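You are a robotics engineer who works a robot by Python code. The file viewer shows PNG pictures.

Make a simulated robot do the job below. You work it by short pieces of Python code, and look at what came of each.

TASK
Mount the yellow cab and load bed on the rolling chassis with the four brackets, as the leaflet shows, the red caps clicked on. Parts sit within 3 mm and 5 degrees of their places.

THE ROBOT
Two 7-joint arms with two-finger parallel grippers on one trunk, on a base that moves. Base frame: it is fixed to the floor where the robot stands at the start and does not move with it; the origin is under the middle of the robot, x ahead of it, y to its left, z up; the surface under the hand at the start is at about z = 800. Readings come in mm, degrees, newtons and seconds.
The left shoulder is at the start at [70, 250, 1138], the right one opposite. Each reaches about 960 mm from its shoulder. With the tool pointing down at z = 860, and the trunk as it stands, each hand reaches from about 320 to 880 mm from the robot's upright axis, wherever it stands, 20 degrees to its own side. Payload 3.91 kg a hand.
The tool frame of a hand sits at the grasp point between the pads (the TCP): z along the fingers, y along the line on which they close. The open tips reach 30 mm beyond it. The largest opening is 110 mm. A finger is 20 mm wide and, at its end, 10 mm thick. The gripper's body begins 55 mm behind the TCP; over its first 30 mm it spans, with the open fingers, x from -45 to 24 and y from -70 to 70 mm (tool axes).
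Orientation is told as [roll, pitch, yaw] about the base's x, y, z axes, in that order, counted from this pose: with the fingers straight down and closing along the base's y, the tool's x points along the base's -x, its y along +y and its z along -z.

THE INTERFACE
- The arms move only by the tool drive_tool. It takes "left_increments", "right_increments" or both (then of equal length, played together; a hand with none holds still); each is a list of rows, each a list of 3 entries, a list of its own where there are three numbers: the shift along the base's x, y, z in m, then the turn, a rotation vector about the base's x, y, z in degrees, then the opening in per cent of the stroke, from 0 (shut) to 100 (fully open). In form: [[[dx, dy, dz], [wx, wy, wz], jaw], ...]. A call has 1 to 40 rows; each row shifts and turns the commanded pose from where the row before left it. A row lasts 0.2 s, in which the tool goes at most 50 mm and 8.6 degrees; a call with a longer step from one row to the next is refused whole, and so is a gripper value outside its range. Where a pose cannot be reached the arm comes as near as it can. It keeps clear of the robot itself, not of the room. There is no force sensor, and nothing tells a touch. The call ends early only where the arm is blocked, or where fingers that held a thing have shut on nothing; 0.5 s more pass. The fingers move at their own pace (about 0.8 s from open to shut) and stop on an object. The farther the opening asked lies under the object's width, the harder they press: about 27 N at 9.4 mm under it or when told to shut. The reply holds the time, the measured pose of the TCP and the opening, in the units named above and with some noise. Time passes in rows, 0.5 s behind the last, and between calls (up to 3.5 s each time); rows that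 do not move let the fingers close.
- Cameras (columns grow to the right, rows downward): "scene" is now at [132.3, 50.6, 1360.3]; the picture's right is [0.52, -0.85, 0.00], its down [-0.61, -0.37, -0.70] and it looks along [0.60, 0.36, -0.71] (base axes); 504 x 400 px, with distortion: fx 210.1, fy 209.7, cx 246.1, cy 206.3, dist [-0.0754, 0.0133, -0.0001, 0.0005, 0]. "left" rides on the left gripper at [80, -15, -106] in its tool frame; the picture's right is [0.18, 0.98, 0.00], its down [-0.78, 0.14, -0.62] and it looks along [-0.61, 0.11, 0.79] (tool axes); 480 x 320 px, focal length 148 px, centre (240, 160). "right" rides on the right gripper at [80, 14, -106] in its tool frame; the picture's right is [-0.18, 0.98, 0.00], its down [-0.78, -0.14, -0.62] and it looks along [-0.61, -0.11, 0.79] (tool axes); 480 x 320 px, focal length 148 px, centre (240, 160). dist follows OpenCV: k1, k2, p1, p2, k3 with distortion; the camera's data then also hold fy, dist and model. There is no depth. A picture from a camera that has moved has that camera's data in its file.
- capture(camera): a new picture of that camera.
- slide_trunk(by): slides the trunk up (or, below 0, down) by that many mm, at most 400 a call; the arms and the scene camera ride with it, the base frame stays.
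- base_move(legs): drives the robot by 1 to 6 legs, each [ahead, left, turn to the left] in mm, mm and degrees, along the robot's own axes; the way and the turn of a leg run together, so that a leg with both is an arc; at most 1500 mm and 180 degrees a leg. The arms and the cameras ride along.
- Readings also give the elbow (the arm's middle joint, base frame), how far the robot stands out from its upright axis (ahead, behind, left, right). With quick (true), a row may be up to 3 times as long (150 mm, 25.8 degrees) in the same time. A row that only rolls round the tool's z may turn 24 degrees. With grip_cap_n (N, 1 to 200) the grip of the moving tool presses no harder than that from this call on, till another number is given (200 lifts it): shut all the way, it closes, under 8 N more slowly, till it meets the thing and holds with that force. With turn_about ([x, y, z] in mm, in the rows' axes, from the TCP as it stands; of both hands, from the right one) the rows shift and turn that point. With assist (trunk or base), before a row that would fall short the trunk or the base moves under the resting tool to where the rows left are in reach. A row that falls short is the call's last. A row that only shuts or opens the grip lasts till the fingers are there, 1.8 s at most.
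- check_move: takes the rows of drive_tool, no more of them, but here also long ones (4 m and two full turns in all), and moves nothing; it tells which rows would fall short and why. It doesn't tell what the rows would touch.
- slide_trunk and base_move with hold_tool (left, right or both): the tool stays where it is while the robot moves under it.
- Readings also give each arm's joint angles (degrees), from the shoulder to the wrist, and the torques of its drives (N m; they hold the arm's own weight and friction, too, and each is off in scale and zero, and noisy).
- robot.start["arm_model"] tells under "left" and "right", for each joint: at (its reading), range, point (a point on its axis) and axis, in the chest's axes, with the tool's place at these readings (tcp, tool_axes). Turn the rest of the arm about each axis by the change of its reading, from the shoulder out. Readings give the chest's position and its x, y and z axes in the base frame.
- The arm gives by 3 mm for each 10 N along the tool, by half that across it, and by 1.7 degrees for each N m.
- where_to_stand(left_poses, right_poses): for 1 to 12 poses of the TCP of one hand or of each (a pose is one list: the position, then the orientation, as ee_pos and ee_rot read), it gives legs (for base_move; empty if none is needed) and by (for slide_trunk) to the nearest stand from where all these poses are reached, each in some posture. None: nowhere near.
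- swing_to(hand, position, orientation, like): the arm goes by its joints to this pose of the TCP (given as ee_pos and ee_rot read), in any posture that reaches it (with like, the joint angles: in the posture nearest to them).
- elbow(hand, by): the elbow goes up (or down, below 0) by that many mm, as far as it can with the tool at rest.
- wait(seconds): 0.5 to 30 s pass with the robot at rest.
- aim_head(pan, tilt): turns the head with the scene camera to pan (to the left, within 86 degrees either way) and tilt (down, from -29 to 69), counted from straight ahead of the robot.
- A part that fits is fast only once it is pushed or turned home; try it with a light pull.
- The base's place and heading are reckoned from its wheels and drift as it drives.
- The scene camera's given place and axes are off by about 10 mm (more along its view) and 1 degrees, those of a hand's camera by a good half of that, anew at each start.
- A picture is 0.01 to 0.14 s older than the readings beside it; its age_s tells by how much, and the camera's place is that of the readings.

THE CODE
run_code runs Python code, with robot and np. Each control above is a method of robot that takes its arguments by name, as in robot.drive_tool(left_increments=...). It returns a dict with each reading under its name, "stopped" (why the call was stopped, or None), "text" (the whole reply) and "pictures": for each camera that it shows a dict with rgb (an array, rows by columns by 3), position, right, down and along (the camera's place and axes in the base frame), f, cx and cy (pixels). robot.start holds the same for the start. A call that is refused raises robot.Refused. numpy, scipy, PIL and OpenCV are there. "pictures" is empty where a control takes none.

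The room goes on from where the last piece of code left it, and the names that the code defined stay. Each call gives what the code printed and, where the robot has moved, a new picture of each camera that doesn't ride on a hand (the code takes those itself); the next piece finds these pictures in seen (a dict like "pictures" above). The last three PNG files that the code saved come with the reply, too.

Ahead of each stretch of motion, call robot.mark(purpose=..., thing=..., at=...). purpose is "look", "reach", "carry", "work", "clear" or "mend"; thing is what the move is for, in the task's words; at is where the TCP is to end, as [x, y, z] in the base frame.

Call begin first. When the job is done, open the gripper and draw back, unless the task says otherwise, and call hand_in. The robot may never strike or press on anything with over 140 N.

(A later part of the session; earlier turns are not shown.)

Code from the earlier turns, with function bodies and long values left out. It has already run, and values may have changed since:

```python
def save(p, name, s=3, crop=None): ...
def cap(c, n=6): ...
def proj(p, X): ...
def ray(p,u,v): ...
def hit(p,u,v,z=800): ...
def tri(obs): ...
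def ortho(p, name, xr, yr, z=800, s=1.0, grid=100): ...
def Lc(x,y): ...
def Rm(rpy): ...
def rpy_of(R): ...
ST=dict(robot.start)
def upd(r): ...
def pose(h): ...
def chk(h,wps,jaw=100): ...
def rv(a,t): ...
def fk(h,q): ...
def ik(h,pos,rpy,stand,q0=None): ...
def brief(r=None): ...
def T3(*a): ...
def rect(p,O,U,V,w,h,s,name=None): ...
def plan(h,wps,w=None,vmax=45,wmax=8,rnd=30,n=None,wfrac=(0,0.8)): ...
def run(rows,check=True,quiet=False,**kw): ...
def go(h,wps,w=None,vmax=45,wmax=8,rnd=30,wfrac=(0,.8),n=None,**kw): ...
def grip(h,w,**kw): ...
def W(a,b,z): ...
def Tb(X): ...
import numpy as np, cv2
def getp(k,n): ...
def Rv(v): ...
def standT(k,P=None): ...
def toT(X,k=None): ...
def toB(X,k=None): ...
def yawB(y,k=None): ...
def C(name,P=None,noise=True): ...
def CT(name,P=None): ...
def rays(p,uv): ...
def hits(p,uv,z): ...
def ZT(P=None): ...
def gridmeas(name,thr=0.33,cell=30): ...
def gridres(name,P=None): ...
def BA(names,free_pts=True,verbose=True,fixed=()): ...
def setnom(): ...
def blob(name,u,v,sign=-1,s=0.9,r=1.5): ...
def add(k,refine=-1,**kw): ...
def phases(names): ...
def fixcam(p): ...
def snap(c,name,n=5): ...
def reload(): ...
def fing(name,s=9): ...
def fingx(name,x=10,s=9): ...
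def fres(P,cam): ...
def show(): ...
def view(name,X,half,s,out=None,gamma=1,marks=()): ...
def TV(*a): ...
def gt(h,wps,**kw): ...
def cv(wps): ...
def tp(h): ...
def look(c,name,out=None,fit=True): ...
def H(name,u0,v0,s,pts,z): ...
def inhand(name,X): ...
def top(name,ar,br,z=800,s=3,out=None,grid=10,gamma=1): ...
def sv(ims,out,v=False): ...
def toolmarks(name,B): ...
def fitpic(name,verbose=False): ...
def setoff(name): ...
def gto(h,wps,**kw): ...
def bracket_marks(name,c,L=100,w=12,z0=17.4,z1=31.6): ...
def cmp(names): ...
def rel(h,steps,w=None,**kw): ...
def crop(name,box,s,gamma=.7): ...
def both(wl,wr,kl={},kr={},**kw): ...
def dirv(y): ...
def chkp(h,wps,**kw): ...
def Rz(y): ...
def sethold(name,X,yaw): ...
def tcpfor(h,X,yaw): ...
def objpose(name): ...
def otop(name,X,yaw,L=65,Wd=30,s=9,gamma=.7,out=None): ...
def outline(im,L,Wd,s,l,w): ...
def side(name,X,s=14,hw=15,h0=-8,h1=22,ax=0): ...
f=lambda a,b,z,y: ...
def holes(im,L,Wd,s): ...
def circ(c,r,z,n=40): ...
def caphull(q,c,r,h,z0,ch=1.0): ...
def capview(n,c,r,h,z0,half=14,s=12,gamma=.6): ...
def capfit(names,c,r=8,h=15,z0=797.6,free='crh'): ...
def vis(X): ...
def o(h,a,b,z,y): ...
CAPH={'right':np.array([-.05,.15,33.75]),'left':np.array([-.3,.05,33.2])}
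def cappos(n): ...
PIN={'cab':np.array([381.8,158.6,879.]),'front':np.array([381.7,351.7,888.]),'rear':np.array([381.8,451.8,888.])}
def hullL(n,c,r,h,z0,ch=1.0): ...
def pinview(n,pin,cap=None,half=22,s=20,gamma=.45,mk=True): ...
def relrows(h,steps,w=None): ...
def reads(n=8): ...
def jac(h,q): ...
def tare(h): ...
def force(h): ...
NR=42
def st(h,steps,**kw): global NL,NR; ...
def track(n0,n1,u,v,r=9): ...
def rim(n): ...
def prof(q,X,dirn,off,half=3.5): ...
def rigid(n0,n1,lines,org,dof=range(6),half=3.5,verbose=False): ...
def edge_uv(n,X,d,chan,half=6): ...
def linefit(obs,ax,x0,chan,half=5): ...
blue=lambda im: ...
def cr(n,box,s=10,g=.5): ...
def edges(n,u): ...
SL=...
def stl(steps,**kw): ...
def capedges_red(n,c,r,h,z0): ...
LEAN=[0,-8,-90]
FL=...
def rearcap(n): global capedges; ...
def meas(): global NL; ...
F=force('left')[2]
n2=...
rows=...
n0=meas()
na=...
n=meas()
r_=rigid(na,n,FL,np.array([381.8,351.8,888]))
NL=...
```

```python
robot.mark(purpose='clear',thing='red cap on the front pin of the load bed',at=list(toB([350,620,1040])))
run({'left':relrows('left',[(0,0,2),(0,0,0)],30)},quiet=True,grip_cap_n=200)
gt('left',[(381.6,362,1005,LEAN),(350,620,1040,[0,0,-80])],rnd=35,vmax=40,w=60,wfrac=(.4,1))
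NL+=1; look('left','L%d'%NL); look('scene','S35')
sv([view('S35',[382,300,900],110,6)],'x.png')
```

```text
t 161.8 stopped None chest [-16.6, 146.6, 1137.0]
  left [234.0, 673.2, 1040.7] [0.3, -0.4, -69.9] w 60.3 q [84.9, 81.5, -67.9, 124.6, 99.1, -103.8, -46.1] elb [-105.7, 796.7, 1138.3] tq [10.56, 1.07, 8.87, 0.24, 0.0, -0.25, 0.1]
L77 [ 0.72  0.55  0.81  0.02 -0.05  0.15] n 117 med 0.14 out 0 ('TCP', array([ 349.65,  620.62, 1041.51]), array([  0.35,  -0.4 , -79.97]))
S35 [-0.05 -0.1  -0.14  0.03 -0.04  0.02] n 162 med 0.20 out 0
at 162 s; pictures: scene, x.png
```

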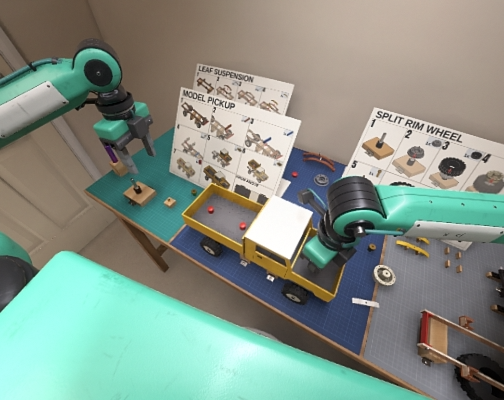

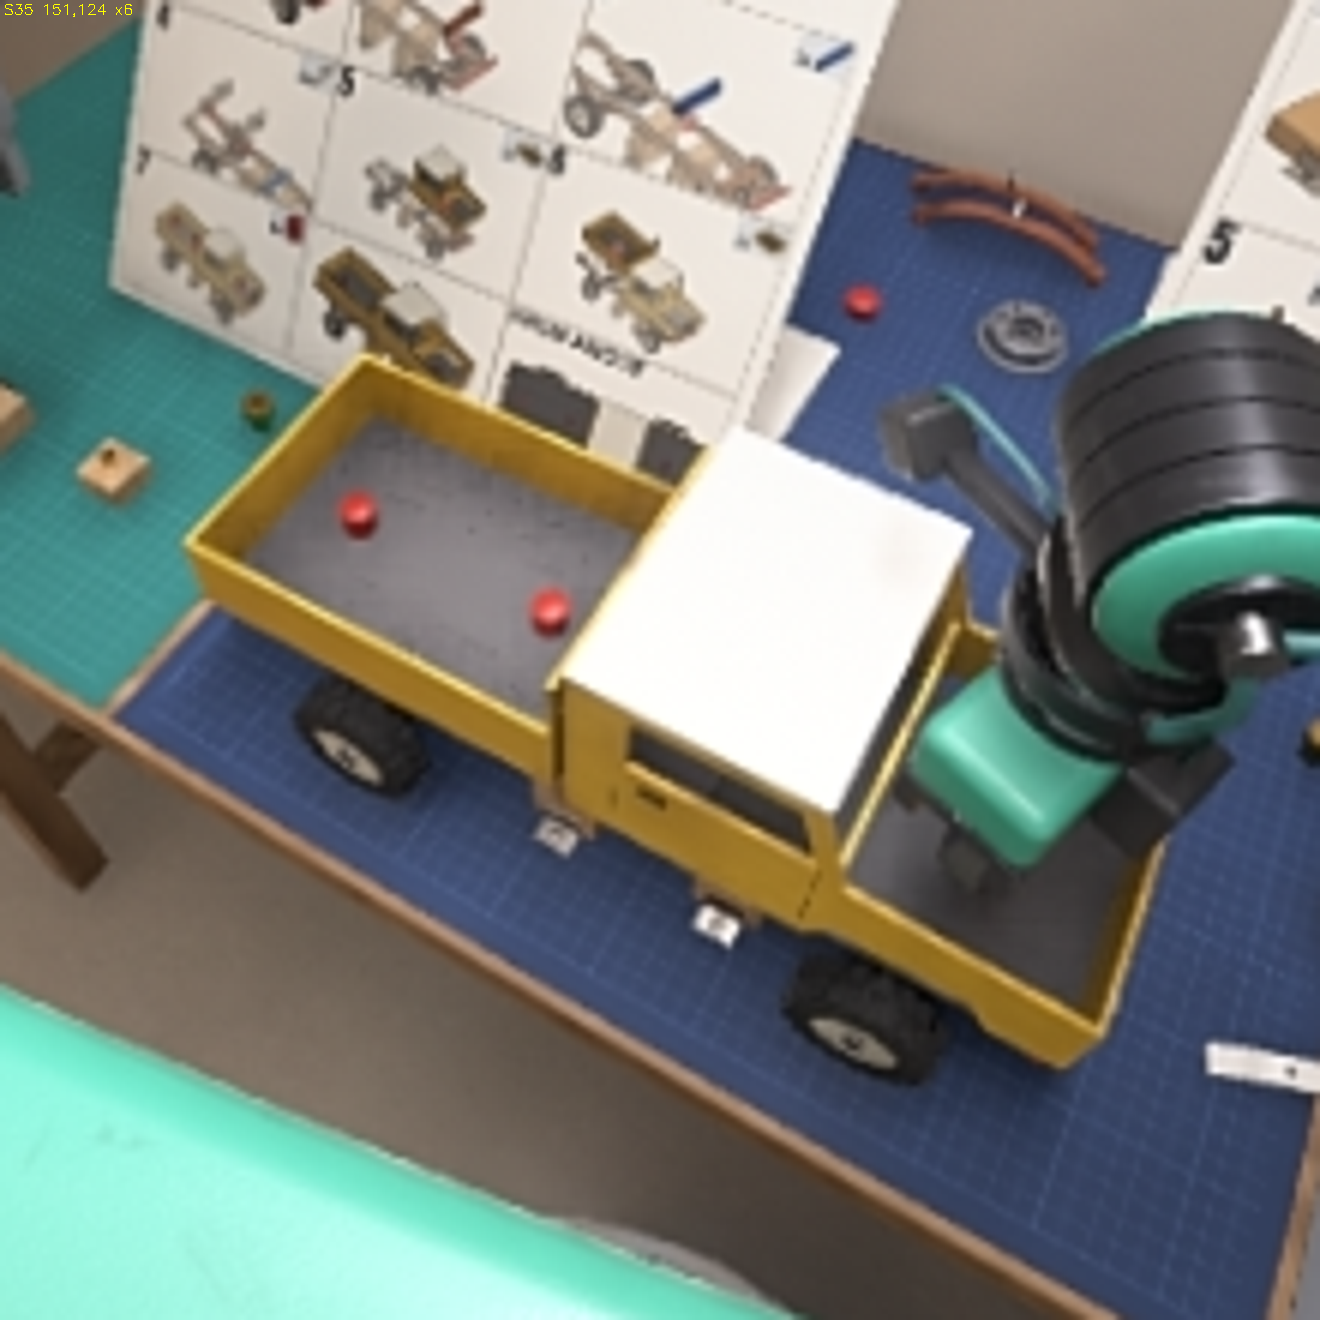

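```python
CAPH['right']=np.array([-.2,0,31.9]); PIN['cab']=np.array([382.1,158.4,879.8])
print(linefit([('R38',418,436),('R37',405,436),('R42',422,436),('S24',340,420),('S22',340,420)],0,(105,919),lambda im: im[...,2],3))
robot.mark(purpose='mend',thing='red cap on the cab',at=list(toB([382,158.5,912])))
n=st('right',[(0,0,4),(.2,.5,7),(.1,.5,5)])
sv([pinview(n,'cab',cappos(n),20,20),view(n,[400,170,900],100,4,gamma=.6)],'x.png')
```

```text
R38 [-0.5 -0.5 -0.5 -0.5 -0.5 -0.4]
R37 [ 2.3  1.2  2.   2.3 -0.2 -0.3]
R42 [-0.5 -0.4 -0.3 -0.4 -0.4 -0.4]
S24 [-0.2 -0.2 -0.3 -0.2 -0.2  0. ]
S22 [-0.2 -0.2 -0.3 -0.3 -0.2 -0.1]
(array([105.34, 918.84]), np.float64(0.09))
R43 t 162.6 None dz 16 cap [382.67 158.51 900.49] read 900.3 F [-0.2  0.1  0.9] w 14.5 tq [20.53, -0.11, 6.95, 0.13, -0.13, 0.15, -0.12]
at 163 s; pictures: scene, x.png
```

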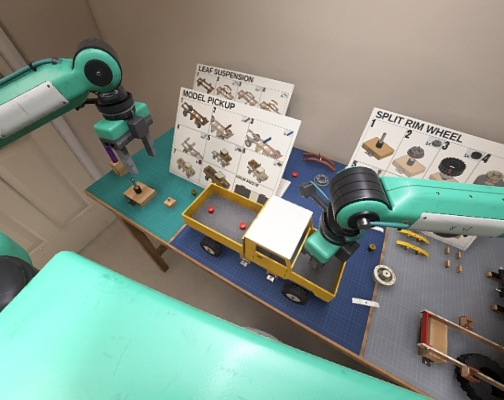

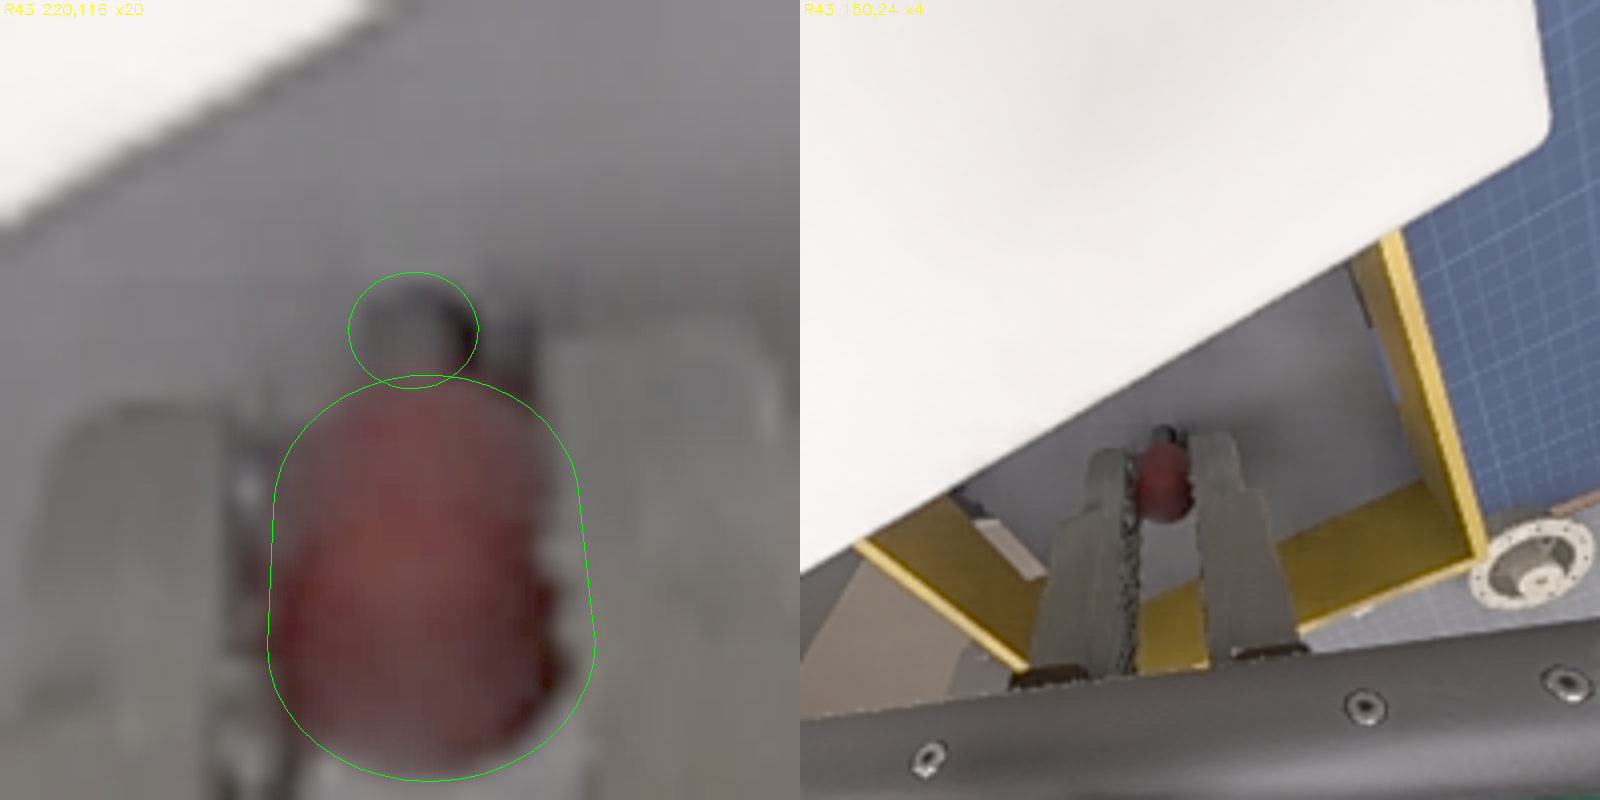

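```python
n=st('right',[(-.2,-.3,-5),(0,0,-4),(0,0,-3),(0,0,-3.5),(0,0,-3.3)])
if force('right')[2]<6 and cappos(n)[2]<883:
    robot.mark(purpose='work',thing='red cap on the cab',at=list(toB([382,158.4,927])))
    run({'right':relrows('right',[(0,0,.8),(0,0,0)],25)+relrows('right',[(0,0,5),(0,0,9),(0,0,5)],25)},quiet=True)
    NR+=1; n='R%d'%NR; look('right',n); print(capfit([n],[382.1,158.4],8,14,879.8,free='c'))
sv([pinview(n,'cab',PIN['cab'],20,20)],'x.png')
```

```text
R44 t 164.1 None dz -18.8 cap [381.55 158.52 880.8 ] read 881.0 F [-0.3 -0.2  2.6] w 14.5 tq [19.98, 0.21, 6.43, 0.57, -0.25, 0.08, -0.05]
R45 [ 1.79  0.42 -0.45  0.11 -0.07  0.13] n 109 med 0.15 out 0 ('TCP', array([381.07, 159.3 , 932.35]), array([   0.25,   -0.08, -109.99]))
(array([380.53, 157.79,   8.  ,  14.  , 879.8 ]), 0.09)
at 166 s; pictures: scene, x.png
```

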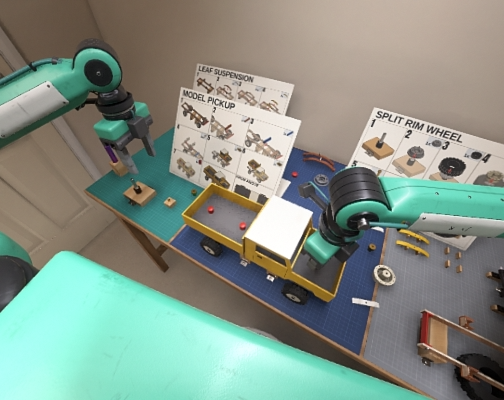

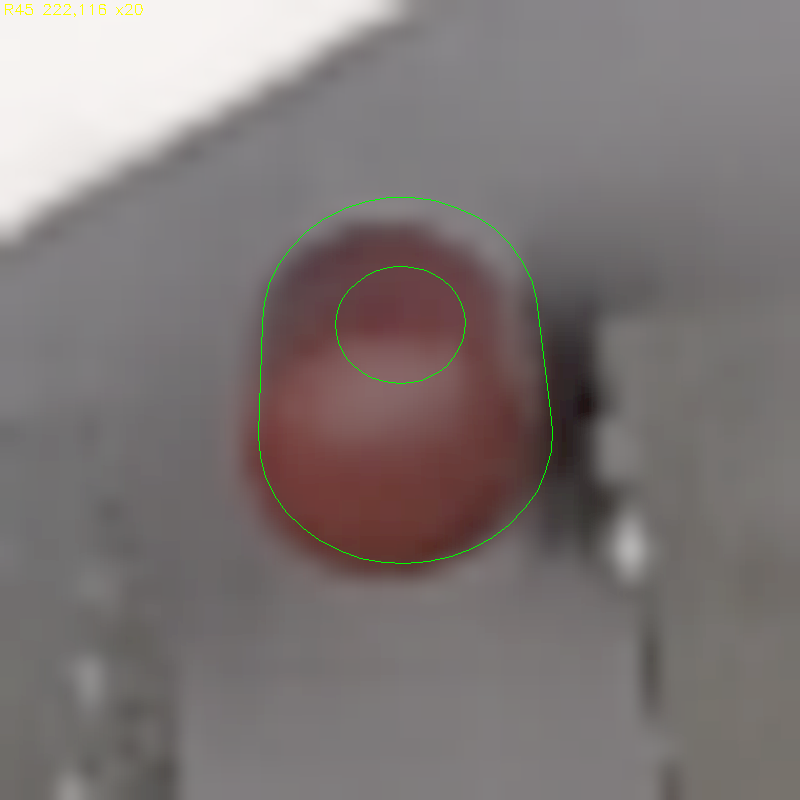

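```python
grip('right',0,quiet=True,grip_cap_n=200)
n=st('right',[(0,-.4,-2),(0,0,-4),(0,0,-4),(0,0,-4)]); print(C(n)['T'])
F=force('right')[2]; n2=n
if 10<F<40:
    d=min(9,(45-F)/2.6); n2=st('right',[(0,0,-d/2),(0,0,-d/2),(0,0,0)]); print(C(n2)['T'],d)
sv([pinview(k,'cab',PIN['cab'],20,15) for k in ('R45',n,n2)],'x.png')
```

```text
R46 t 167.5 None dz -14 cap [381.   158.3  895.01] read 895.7 F [ 0.6 -1.6 24.6] w 0.1 tq [13.54, 0.43, -0.31, 0.36, -0.13, -0.34, -0.14]
[380.82 158.51 926.91]
R47 t 168.4 None dz -7.846153846153845 cap [381.   158.43 894.72] read 895.4 F [-2.4 -3.2 43. ] w 0.1 tq [9.25, 0.13, -5.59, -1.76, -0.77, -0.36, -0.12]
[380.73 158.58 926.62] 7.846153846153845
at 168 s; pictures: scene, x.png
```

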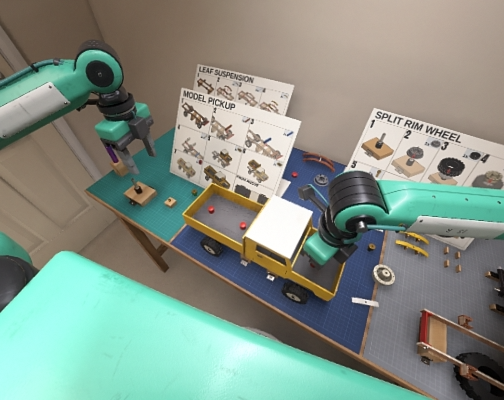

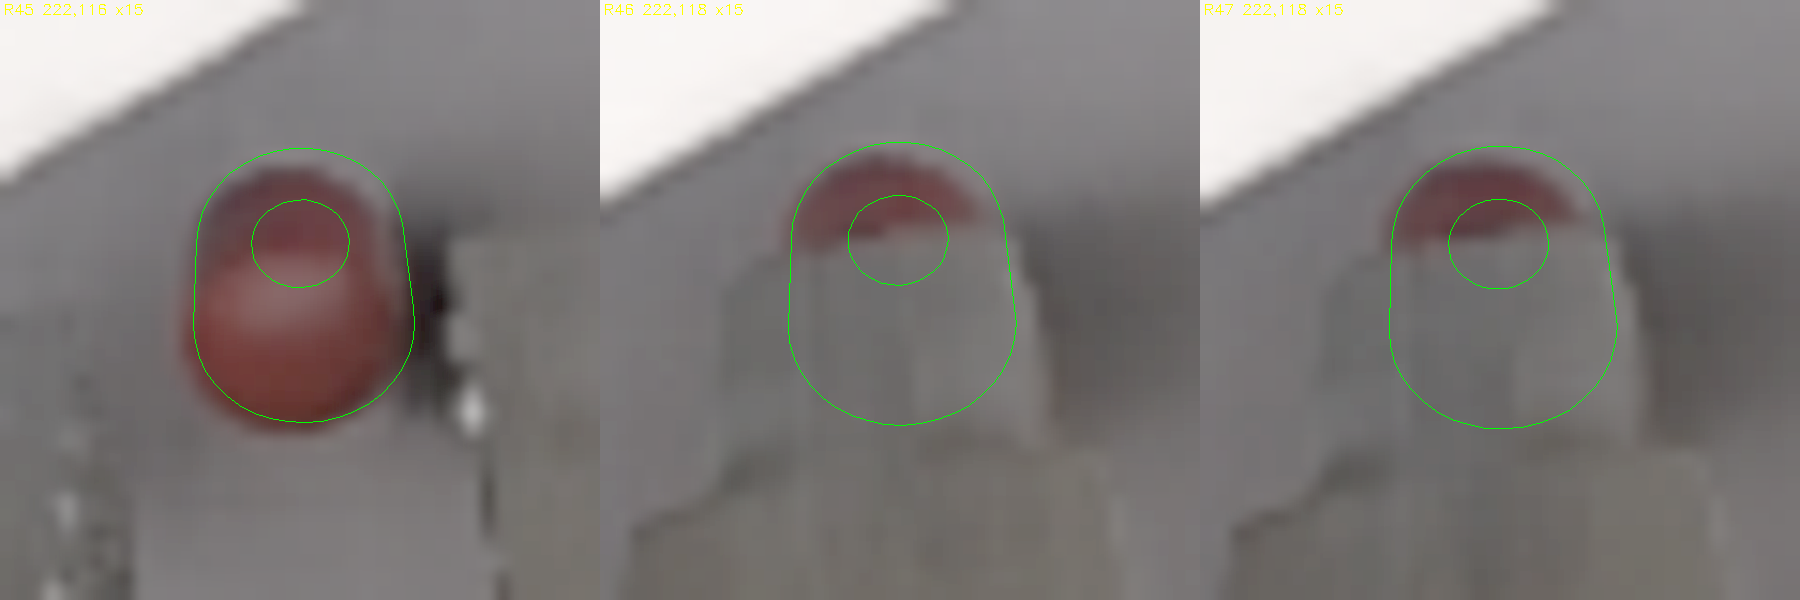

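```python
CL=[((385,210,976),(442,210,976),8),((447.5,214,976),(447.5,222,976),3),((445,180,927),(445,112,920),6),((319,170,926),(319,150,924),2),((441,104,919),(432,104,919),2),((420,106.2,880.8),(438,106.2,880.8),3)]
rows=relrows('right',[(0,0,6.5),(0,0,8),(0,0,5)])+relrows('right',[(0,0,0)],25)+relrows('right',[(0,0,-5),(0,0,-6),(0,0,-3.3)],25)
run({'right':rows},quiet=True)
def mr():
    global NR
    NR+=1; n='R%d'%NR; snap('right',n); gridmeas(n); fitpic(n); gridmeas(n); fitpic(n); print(n,ST['stopped'],np.round(C(n)['T'],2),'read',np.round(tp('right')[:3],1),'F',force('right'),'w',ST['right_width'],edges(n,241)); return n
n0=mr(); T=C(n0)['T']
if abs(T[2]-915.5)<2 and abs(T[0]-381)<1.6:
    grip('right',0,grip_cap_n=8,quiet=True); na=mr()
    rel('right',[(0,0,1.4),(0,0,1.4)],quiet=True); nb=mr()
    print(rigid(na,nb,CL,PIN['cab'],verbose=True),rigid(na,nb,CL,PIN['cab'],dof=[0,1,2,3]))
    sv([view(k,[400,170,900],100,4,gamma=.6,marks=[[a,b] for a,b,_ in CL]) for k in (na,nb)],'x.png')
```

```text
R48 None [381.12 158.41 914.94] read [379.8 157.4 914.9] F [-0.1 -0.5  0.6] w 24.9 (np.float64(136.75), np.float64(152.4))
R49 None [381.52 158.56 915.78] read [380.1 157.7 916.4] F [-0.6 -0.3  2.4] w 15.2 (np.float64(136.45), np.float64(152.4))
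R50 None [381.71 158.68 917.96] read [379.7 159.  917.7] F [-0.2 -0.  -0.7] w 15.2 (np.float64(133.7), np.float64(152.4))
[-4.25 -4.25 -4.25  1.65  4.25  2.65  0.95  0.9   2.62  2.57 -4.25 -0.78
 -0.83 -0.83 -0.95 -0.93 -0.93  1.67  1.87 -2.38 -2.13  1.75  1.87  1.9 ]
(array([ 0.25,  0.2 ,  2.41, -0.39, -0.87,  0.17]), 0.096) (array([ 0.05, -1.14,  1.45, -0.73]), 0.089)
at 172 s; pictures: scene, x.png
```

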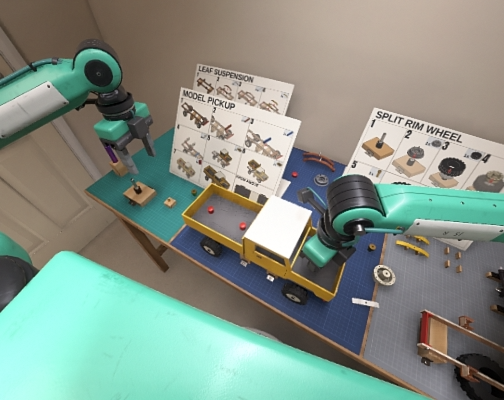

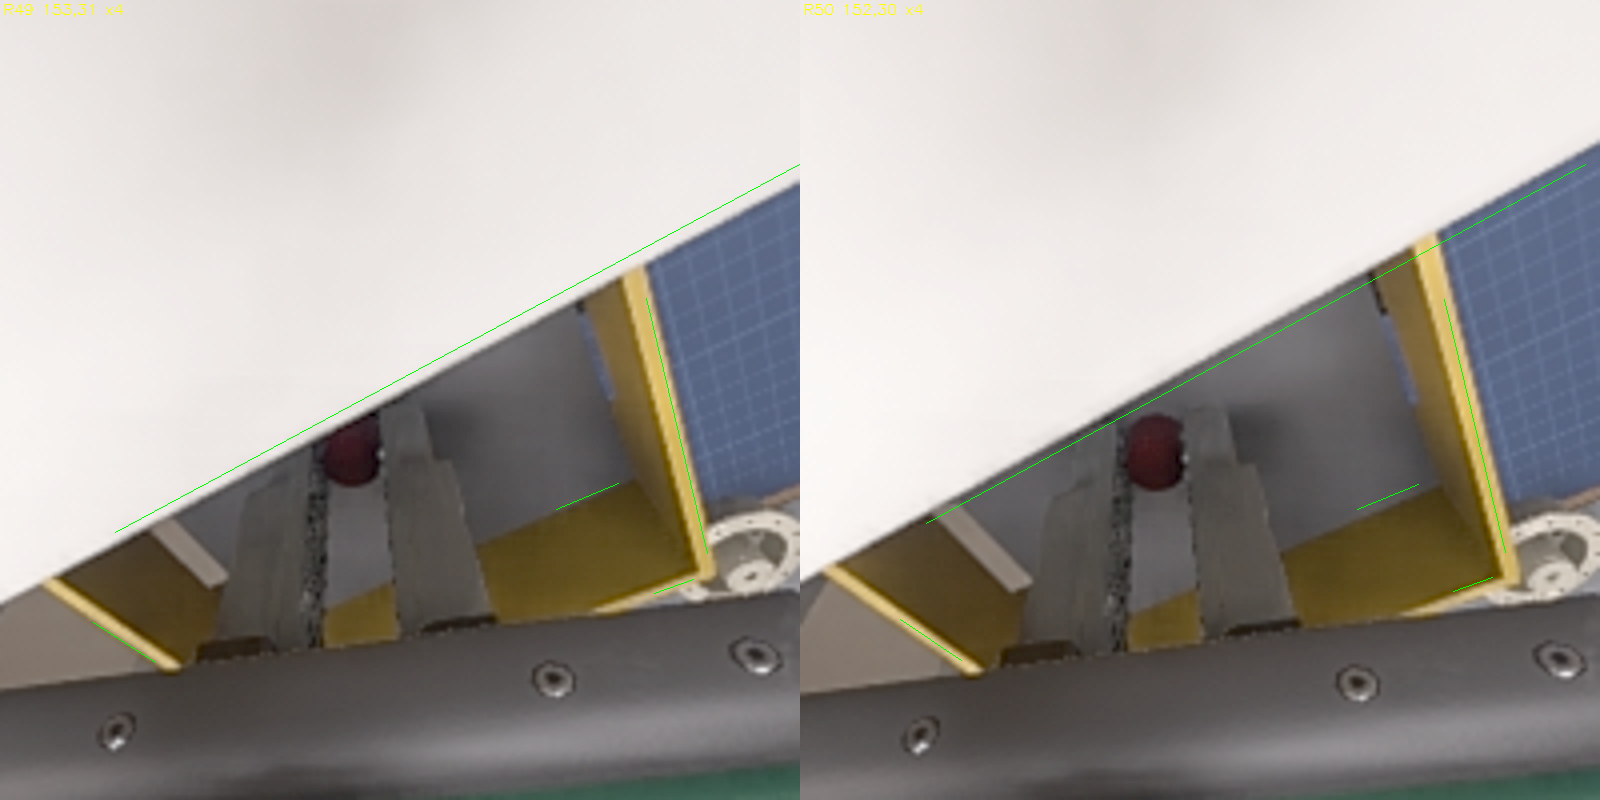

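```python
look('scene','S36')
rel('right',[(0,0,-2.5),(0,0,-2.5)],quiet=True); nc=mr(); look('scene','S37')
CL[0]=((385,208.8,976),(442,208.8,976),8)
print(rigid(na,nc,CL,PIN['cab'],verbose=True))
SC=[((320,210,976),(445,210,976),6),((317,215,976),(317,305,976),6),((447,240,976),(447,305,976),4),((319,200,929),(319,110,919),6),((322,105,919),(350,105,919),3),((318,300,876),(318,210,876),4)]
for k in ('S36','S37'): print(k,rigid('S35',k,SC,PIN['cab'],half=2,dof=[0,1,2,3,5]))
sv([view(k,[400,170,900],100,4,gamma=.6,marks=[[a,b] for a,b,_ in CL]) for k in (na,nc)],'x.png')
```

```text
S36 [ 0.15 -0.06 -0.2   0.03 -0.03  0.01] n 157 med 0.18 out 0 
R51 None [381.93 158.6  914.73] read [380.  158.7 914.4] F [-0.7 -1.3  6.1] w 15.1 (np.float64(137.6), np.float64(152.65))
S37 [-0.01 -0.15 -0.2   0.04 -0.04  0.02] n 154 med 0.15 out 0 
[-0.23 -0.3  -0.35 -0.35 -0.38 -0.33 -0.4  -0.5  -0.55 -0.7  -4.25 -0.05
 -0.05 -0.03 -0.13 -0.1  -0.08 -0.38 -0.4   0.2   0.4  -0.18 -0.18 -0.1 ]
(array([ 0.15, -0.05, -0.32,  0.  , -0.03,  0.04]), 0.023)
S36 (array([ 0.35,  0.27,  2.09, -1.18,  0.06]), 0.042)
S37 (array([0.18, 0.21, 0.03, 0.01, 0.1 ]), 0.018)
at 173 s; pictures: scene, x.png
```

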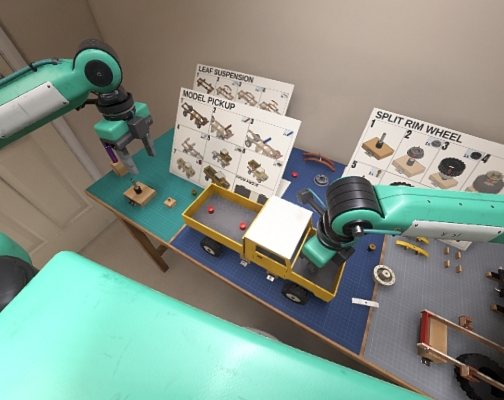

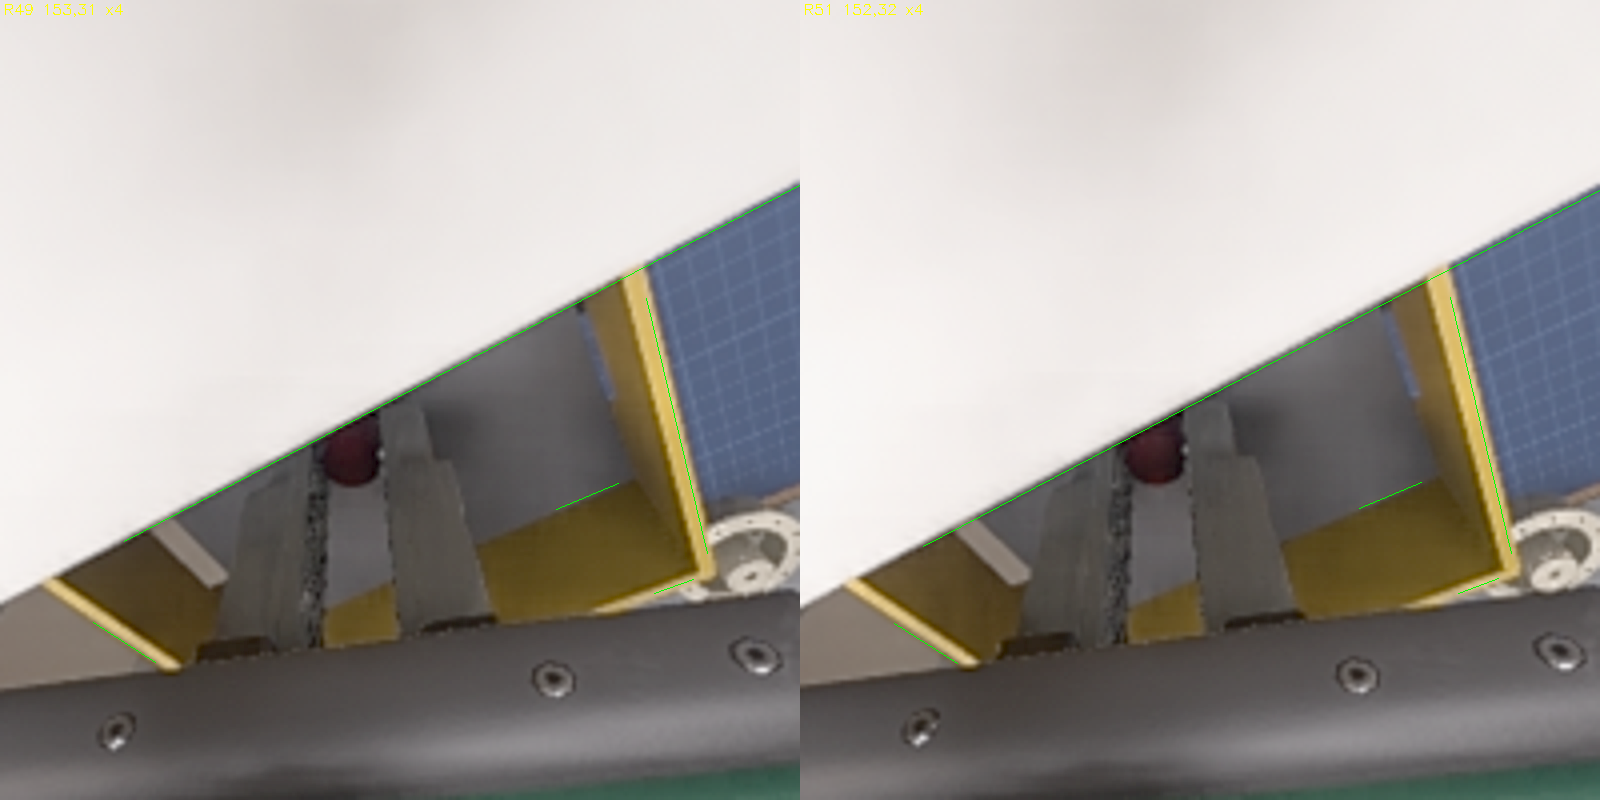

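```python
robot.mark(purpose='clear',thing='red cap on the cab',at=list(toB([440,-70,1045])))
run({'right':relrows('right',[(0,0,2),(0,0,0)],28)},quiet=True,grip_cap_n=200)
gt('right',[(380.5,156,1010,-110),(440,-70,1045,-100)],rnd=35,vmax=40,w=60,wfrac=(.5,1))
NR+=1; look('right','R%d'%NR); look('scene','S38')
sv([view('S38',[382,270,900],110,6)],'x.png')
for k,p in PIN.items(): print(k,capfit(['S38'],p[:2],8,14,p[2],free='c'))
print('cab',rigid('S35','S38',SC,PIN['cab'],half=2,dof=[0,1,2,3,5]),rigid('S24','S38',SC,PIN['cab'],half=2,dof=[0,1,2,3,5]))
print('bed',rigid('S24','S38',SL,np.array([381.8,401.8,888]),half=2,dof=[0,1,2,3,5]))
sv([top('S38',(290,480),(80,520),926.5,4,grid=20,gamma=.8)],'y.png')
```

```text
t 176.2 stopped None chest [-16.4, 144.1, 1136.4]
  right [445.7, 7.4, 1044.7] [-0.1, 0.4, -89.9] w 60.2 q [95.6, 69.2, -76.7, 135.1, -75.3, 101.0, -2.2] elb [408.7, -356.2, 1157.5] tq [14.47, -1.3, 6.04, -1.95, -0.27, 0.15, -0.03]
R52 [ 0.94  1.79  0.41  0.22 -0.15  0.18] n 204 med 0.16 out 0 ('TCP', array([ 440.3 ,  -70.99, 1045.11]), array([  0.05,   0.62, -99.94]))
S38 [ 0.1  -0.02 -0.13  0.02 -0.02  0.  ] n 168 med 0.17 out 0 
cab (array([381.72, 158.55,   8.  ,  14.  , 879.8 ]), 0.09)
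front (array([381.49, 352.21,   8.  ,  14.  , 888.3 ]), 0.1)
rear (array([382.74, 452.88,   8.  ,  14.  , 888.  ]), 0.1)
cab (array([ 0.96,  0.22, -0.98,  0.14,  0.22]), 0.051) (array([ 0.22, -0.51, -0.3 , -0.04,  0.03]), 0.028)
bed (array([-0.23,  0.49, -0.13, -0.23,  0.47]), 0.02)
at 176 s; pictures: scene, x.png, y.png
```

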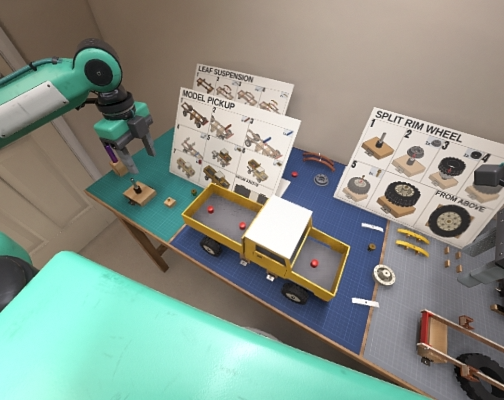

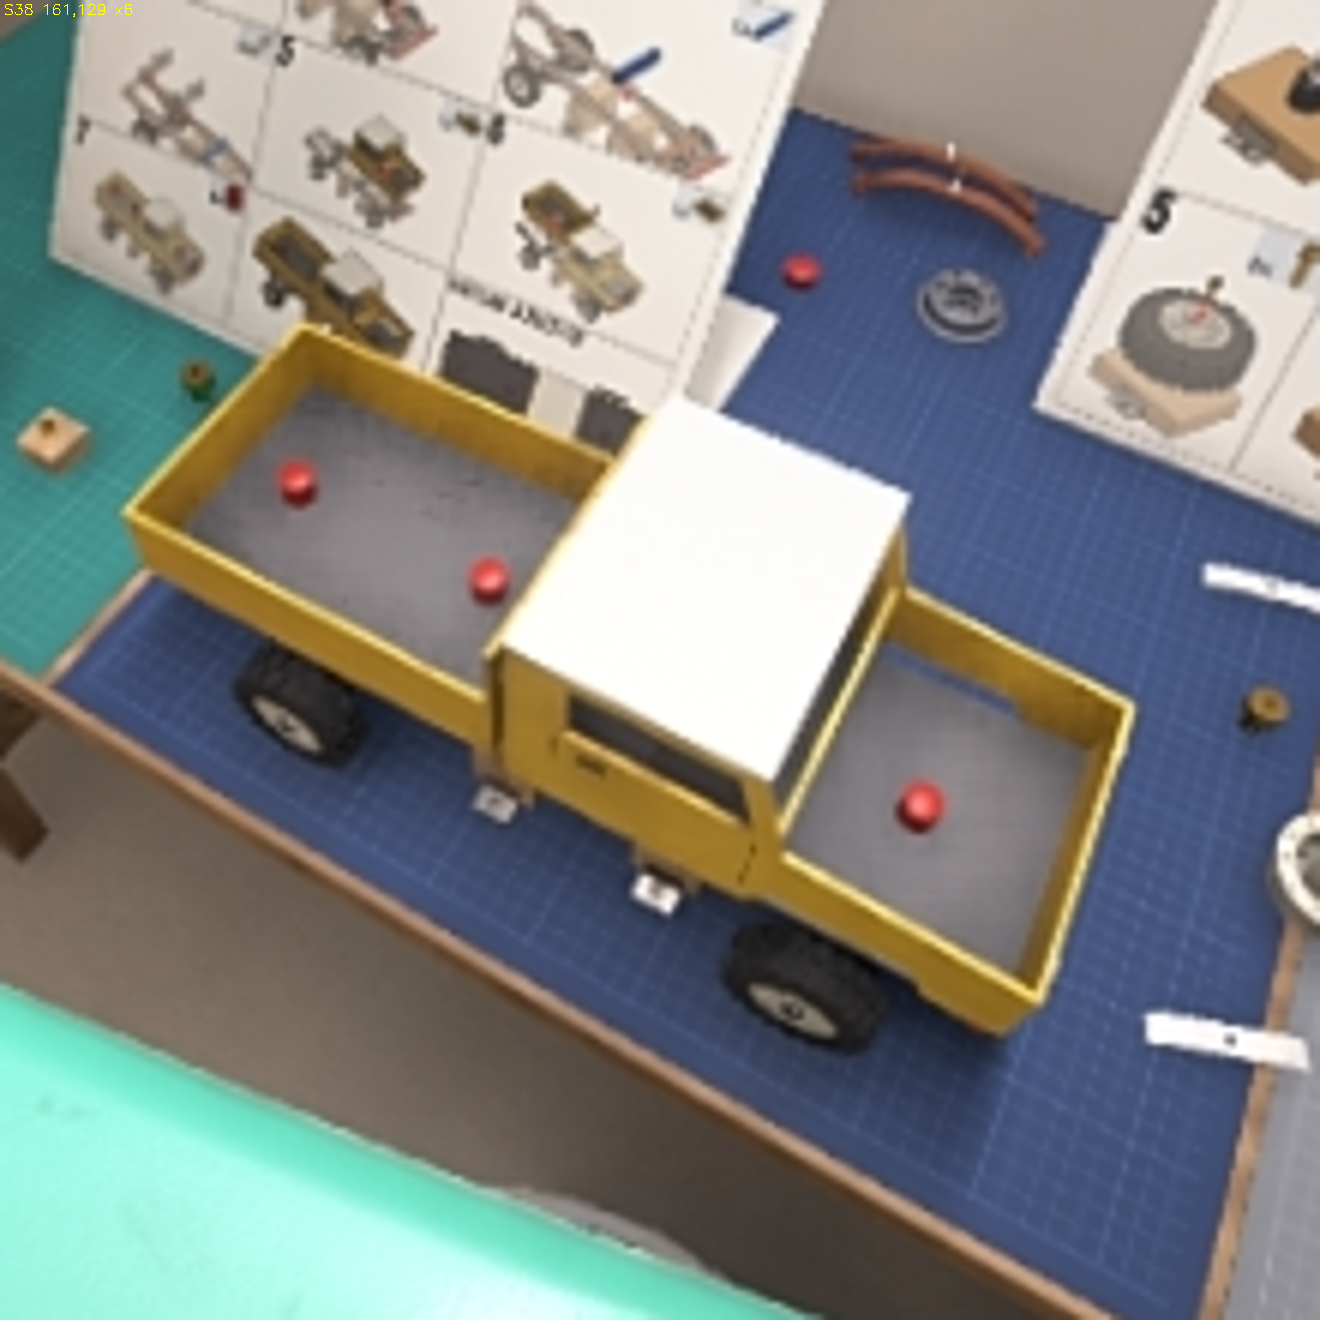

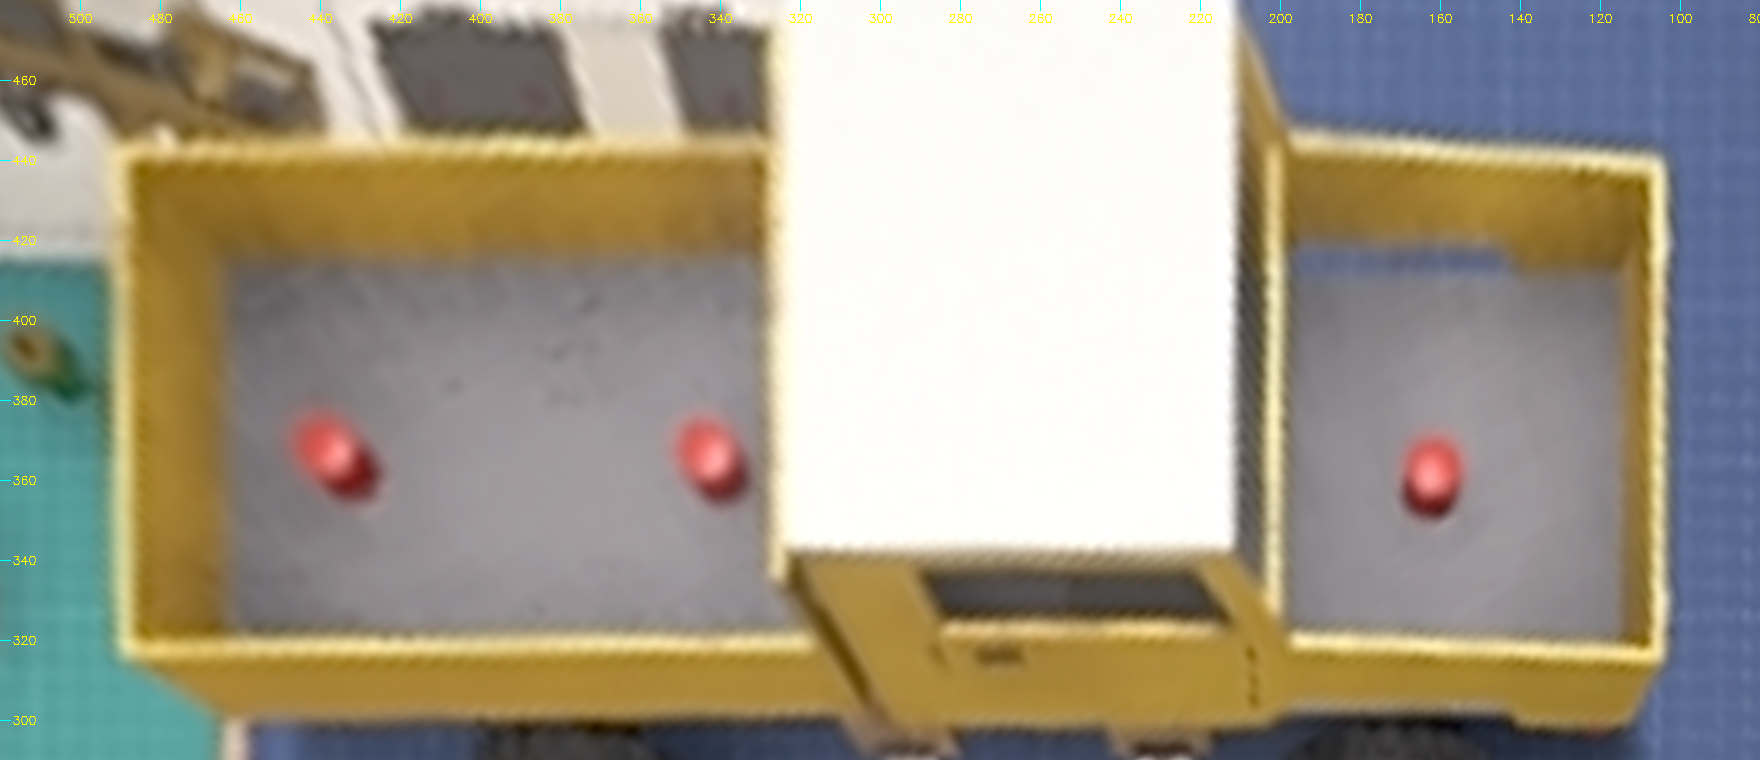

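```python
for k in ('S32','S35','S37','S38'): print(k,capfit([k],PIN['rear'][:2],8,14,888.3,free='c'), capfit([k],PIN['front'][:2],8,14,888.3,free='c') if k!='S32' else '', rigid('S24',k,SL,np.array([381.8,451.8,888]),half=2,dof=[0,1,5]))
brief()
```

```text
S32 (array([382.93, 453.27,   8.  ,  14.  , 888.3 ]), 0.15)  (array([-0.78, -0.09,  0.27]), 0.027)
S35 (array([382.67, 452.9 ,   8.  ,  14.  , 888.3 ]), 0.15) (array([381.47, 351.96,   8.  ,  14.  , 888.3 ]), 0.17) (array([-0.85,  0.64,  0.6 ]), 0.032)
S37 (array([382.9 , 453.34,   8.  ,  14.  , 888.3 ]), 0.17) (array([381.48, 351.99,   8.  ,  14.  , 888.3 ]), 0.22) (array([-0.85,  0.68,  0.6 ]), 0.028)
S38 (array([382.57, 452.72,   8.  ,  14.  , 888.3 ]), 0.1) (array([381.49, 352.21,   8.  ,  14.  , 888.3 ]), 0.1) (array([-0.79,  0.38,  0.57]), 0.019)
t 176.2 stopped None base [-19.1, 141.0, 20.7] chest [-16.4, 144.1, 1136.4]
left [234.7, 672.5, 1040.7] [0.3, -0.3, -69.7] w 60.3 q [84.9, 81.4, -68.0, 124.5, 99.1, -103.9, -46.1] elb [-104.8, 796.9, 1136.0] tq [10.68, 1.19, 8.61, 0.01, 0.05, -0.12, 0.09]
right [445.7, 7.4, 1044.7] [-0.1, 0.4, -89.9] w 60.2 q [95.6, 69.2, -76.7, 135.1, -75.3, 101.0, -2.2] elb [408.7, -356.2, 1157.5] tq [14.47, -1.3, 6.04, -1.95, -0.27, 0.15, -0.03]
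at 176 s; pictures: none, as the robot has not moved
```

Request:
hand_in()

```text
Handed in.
```

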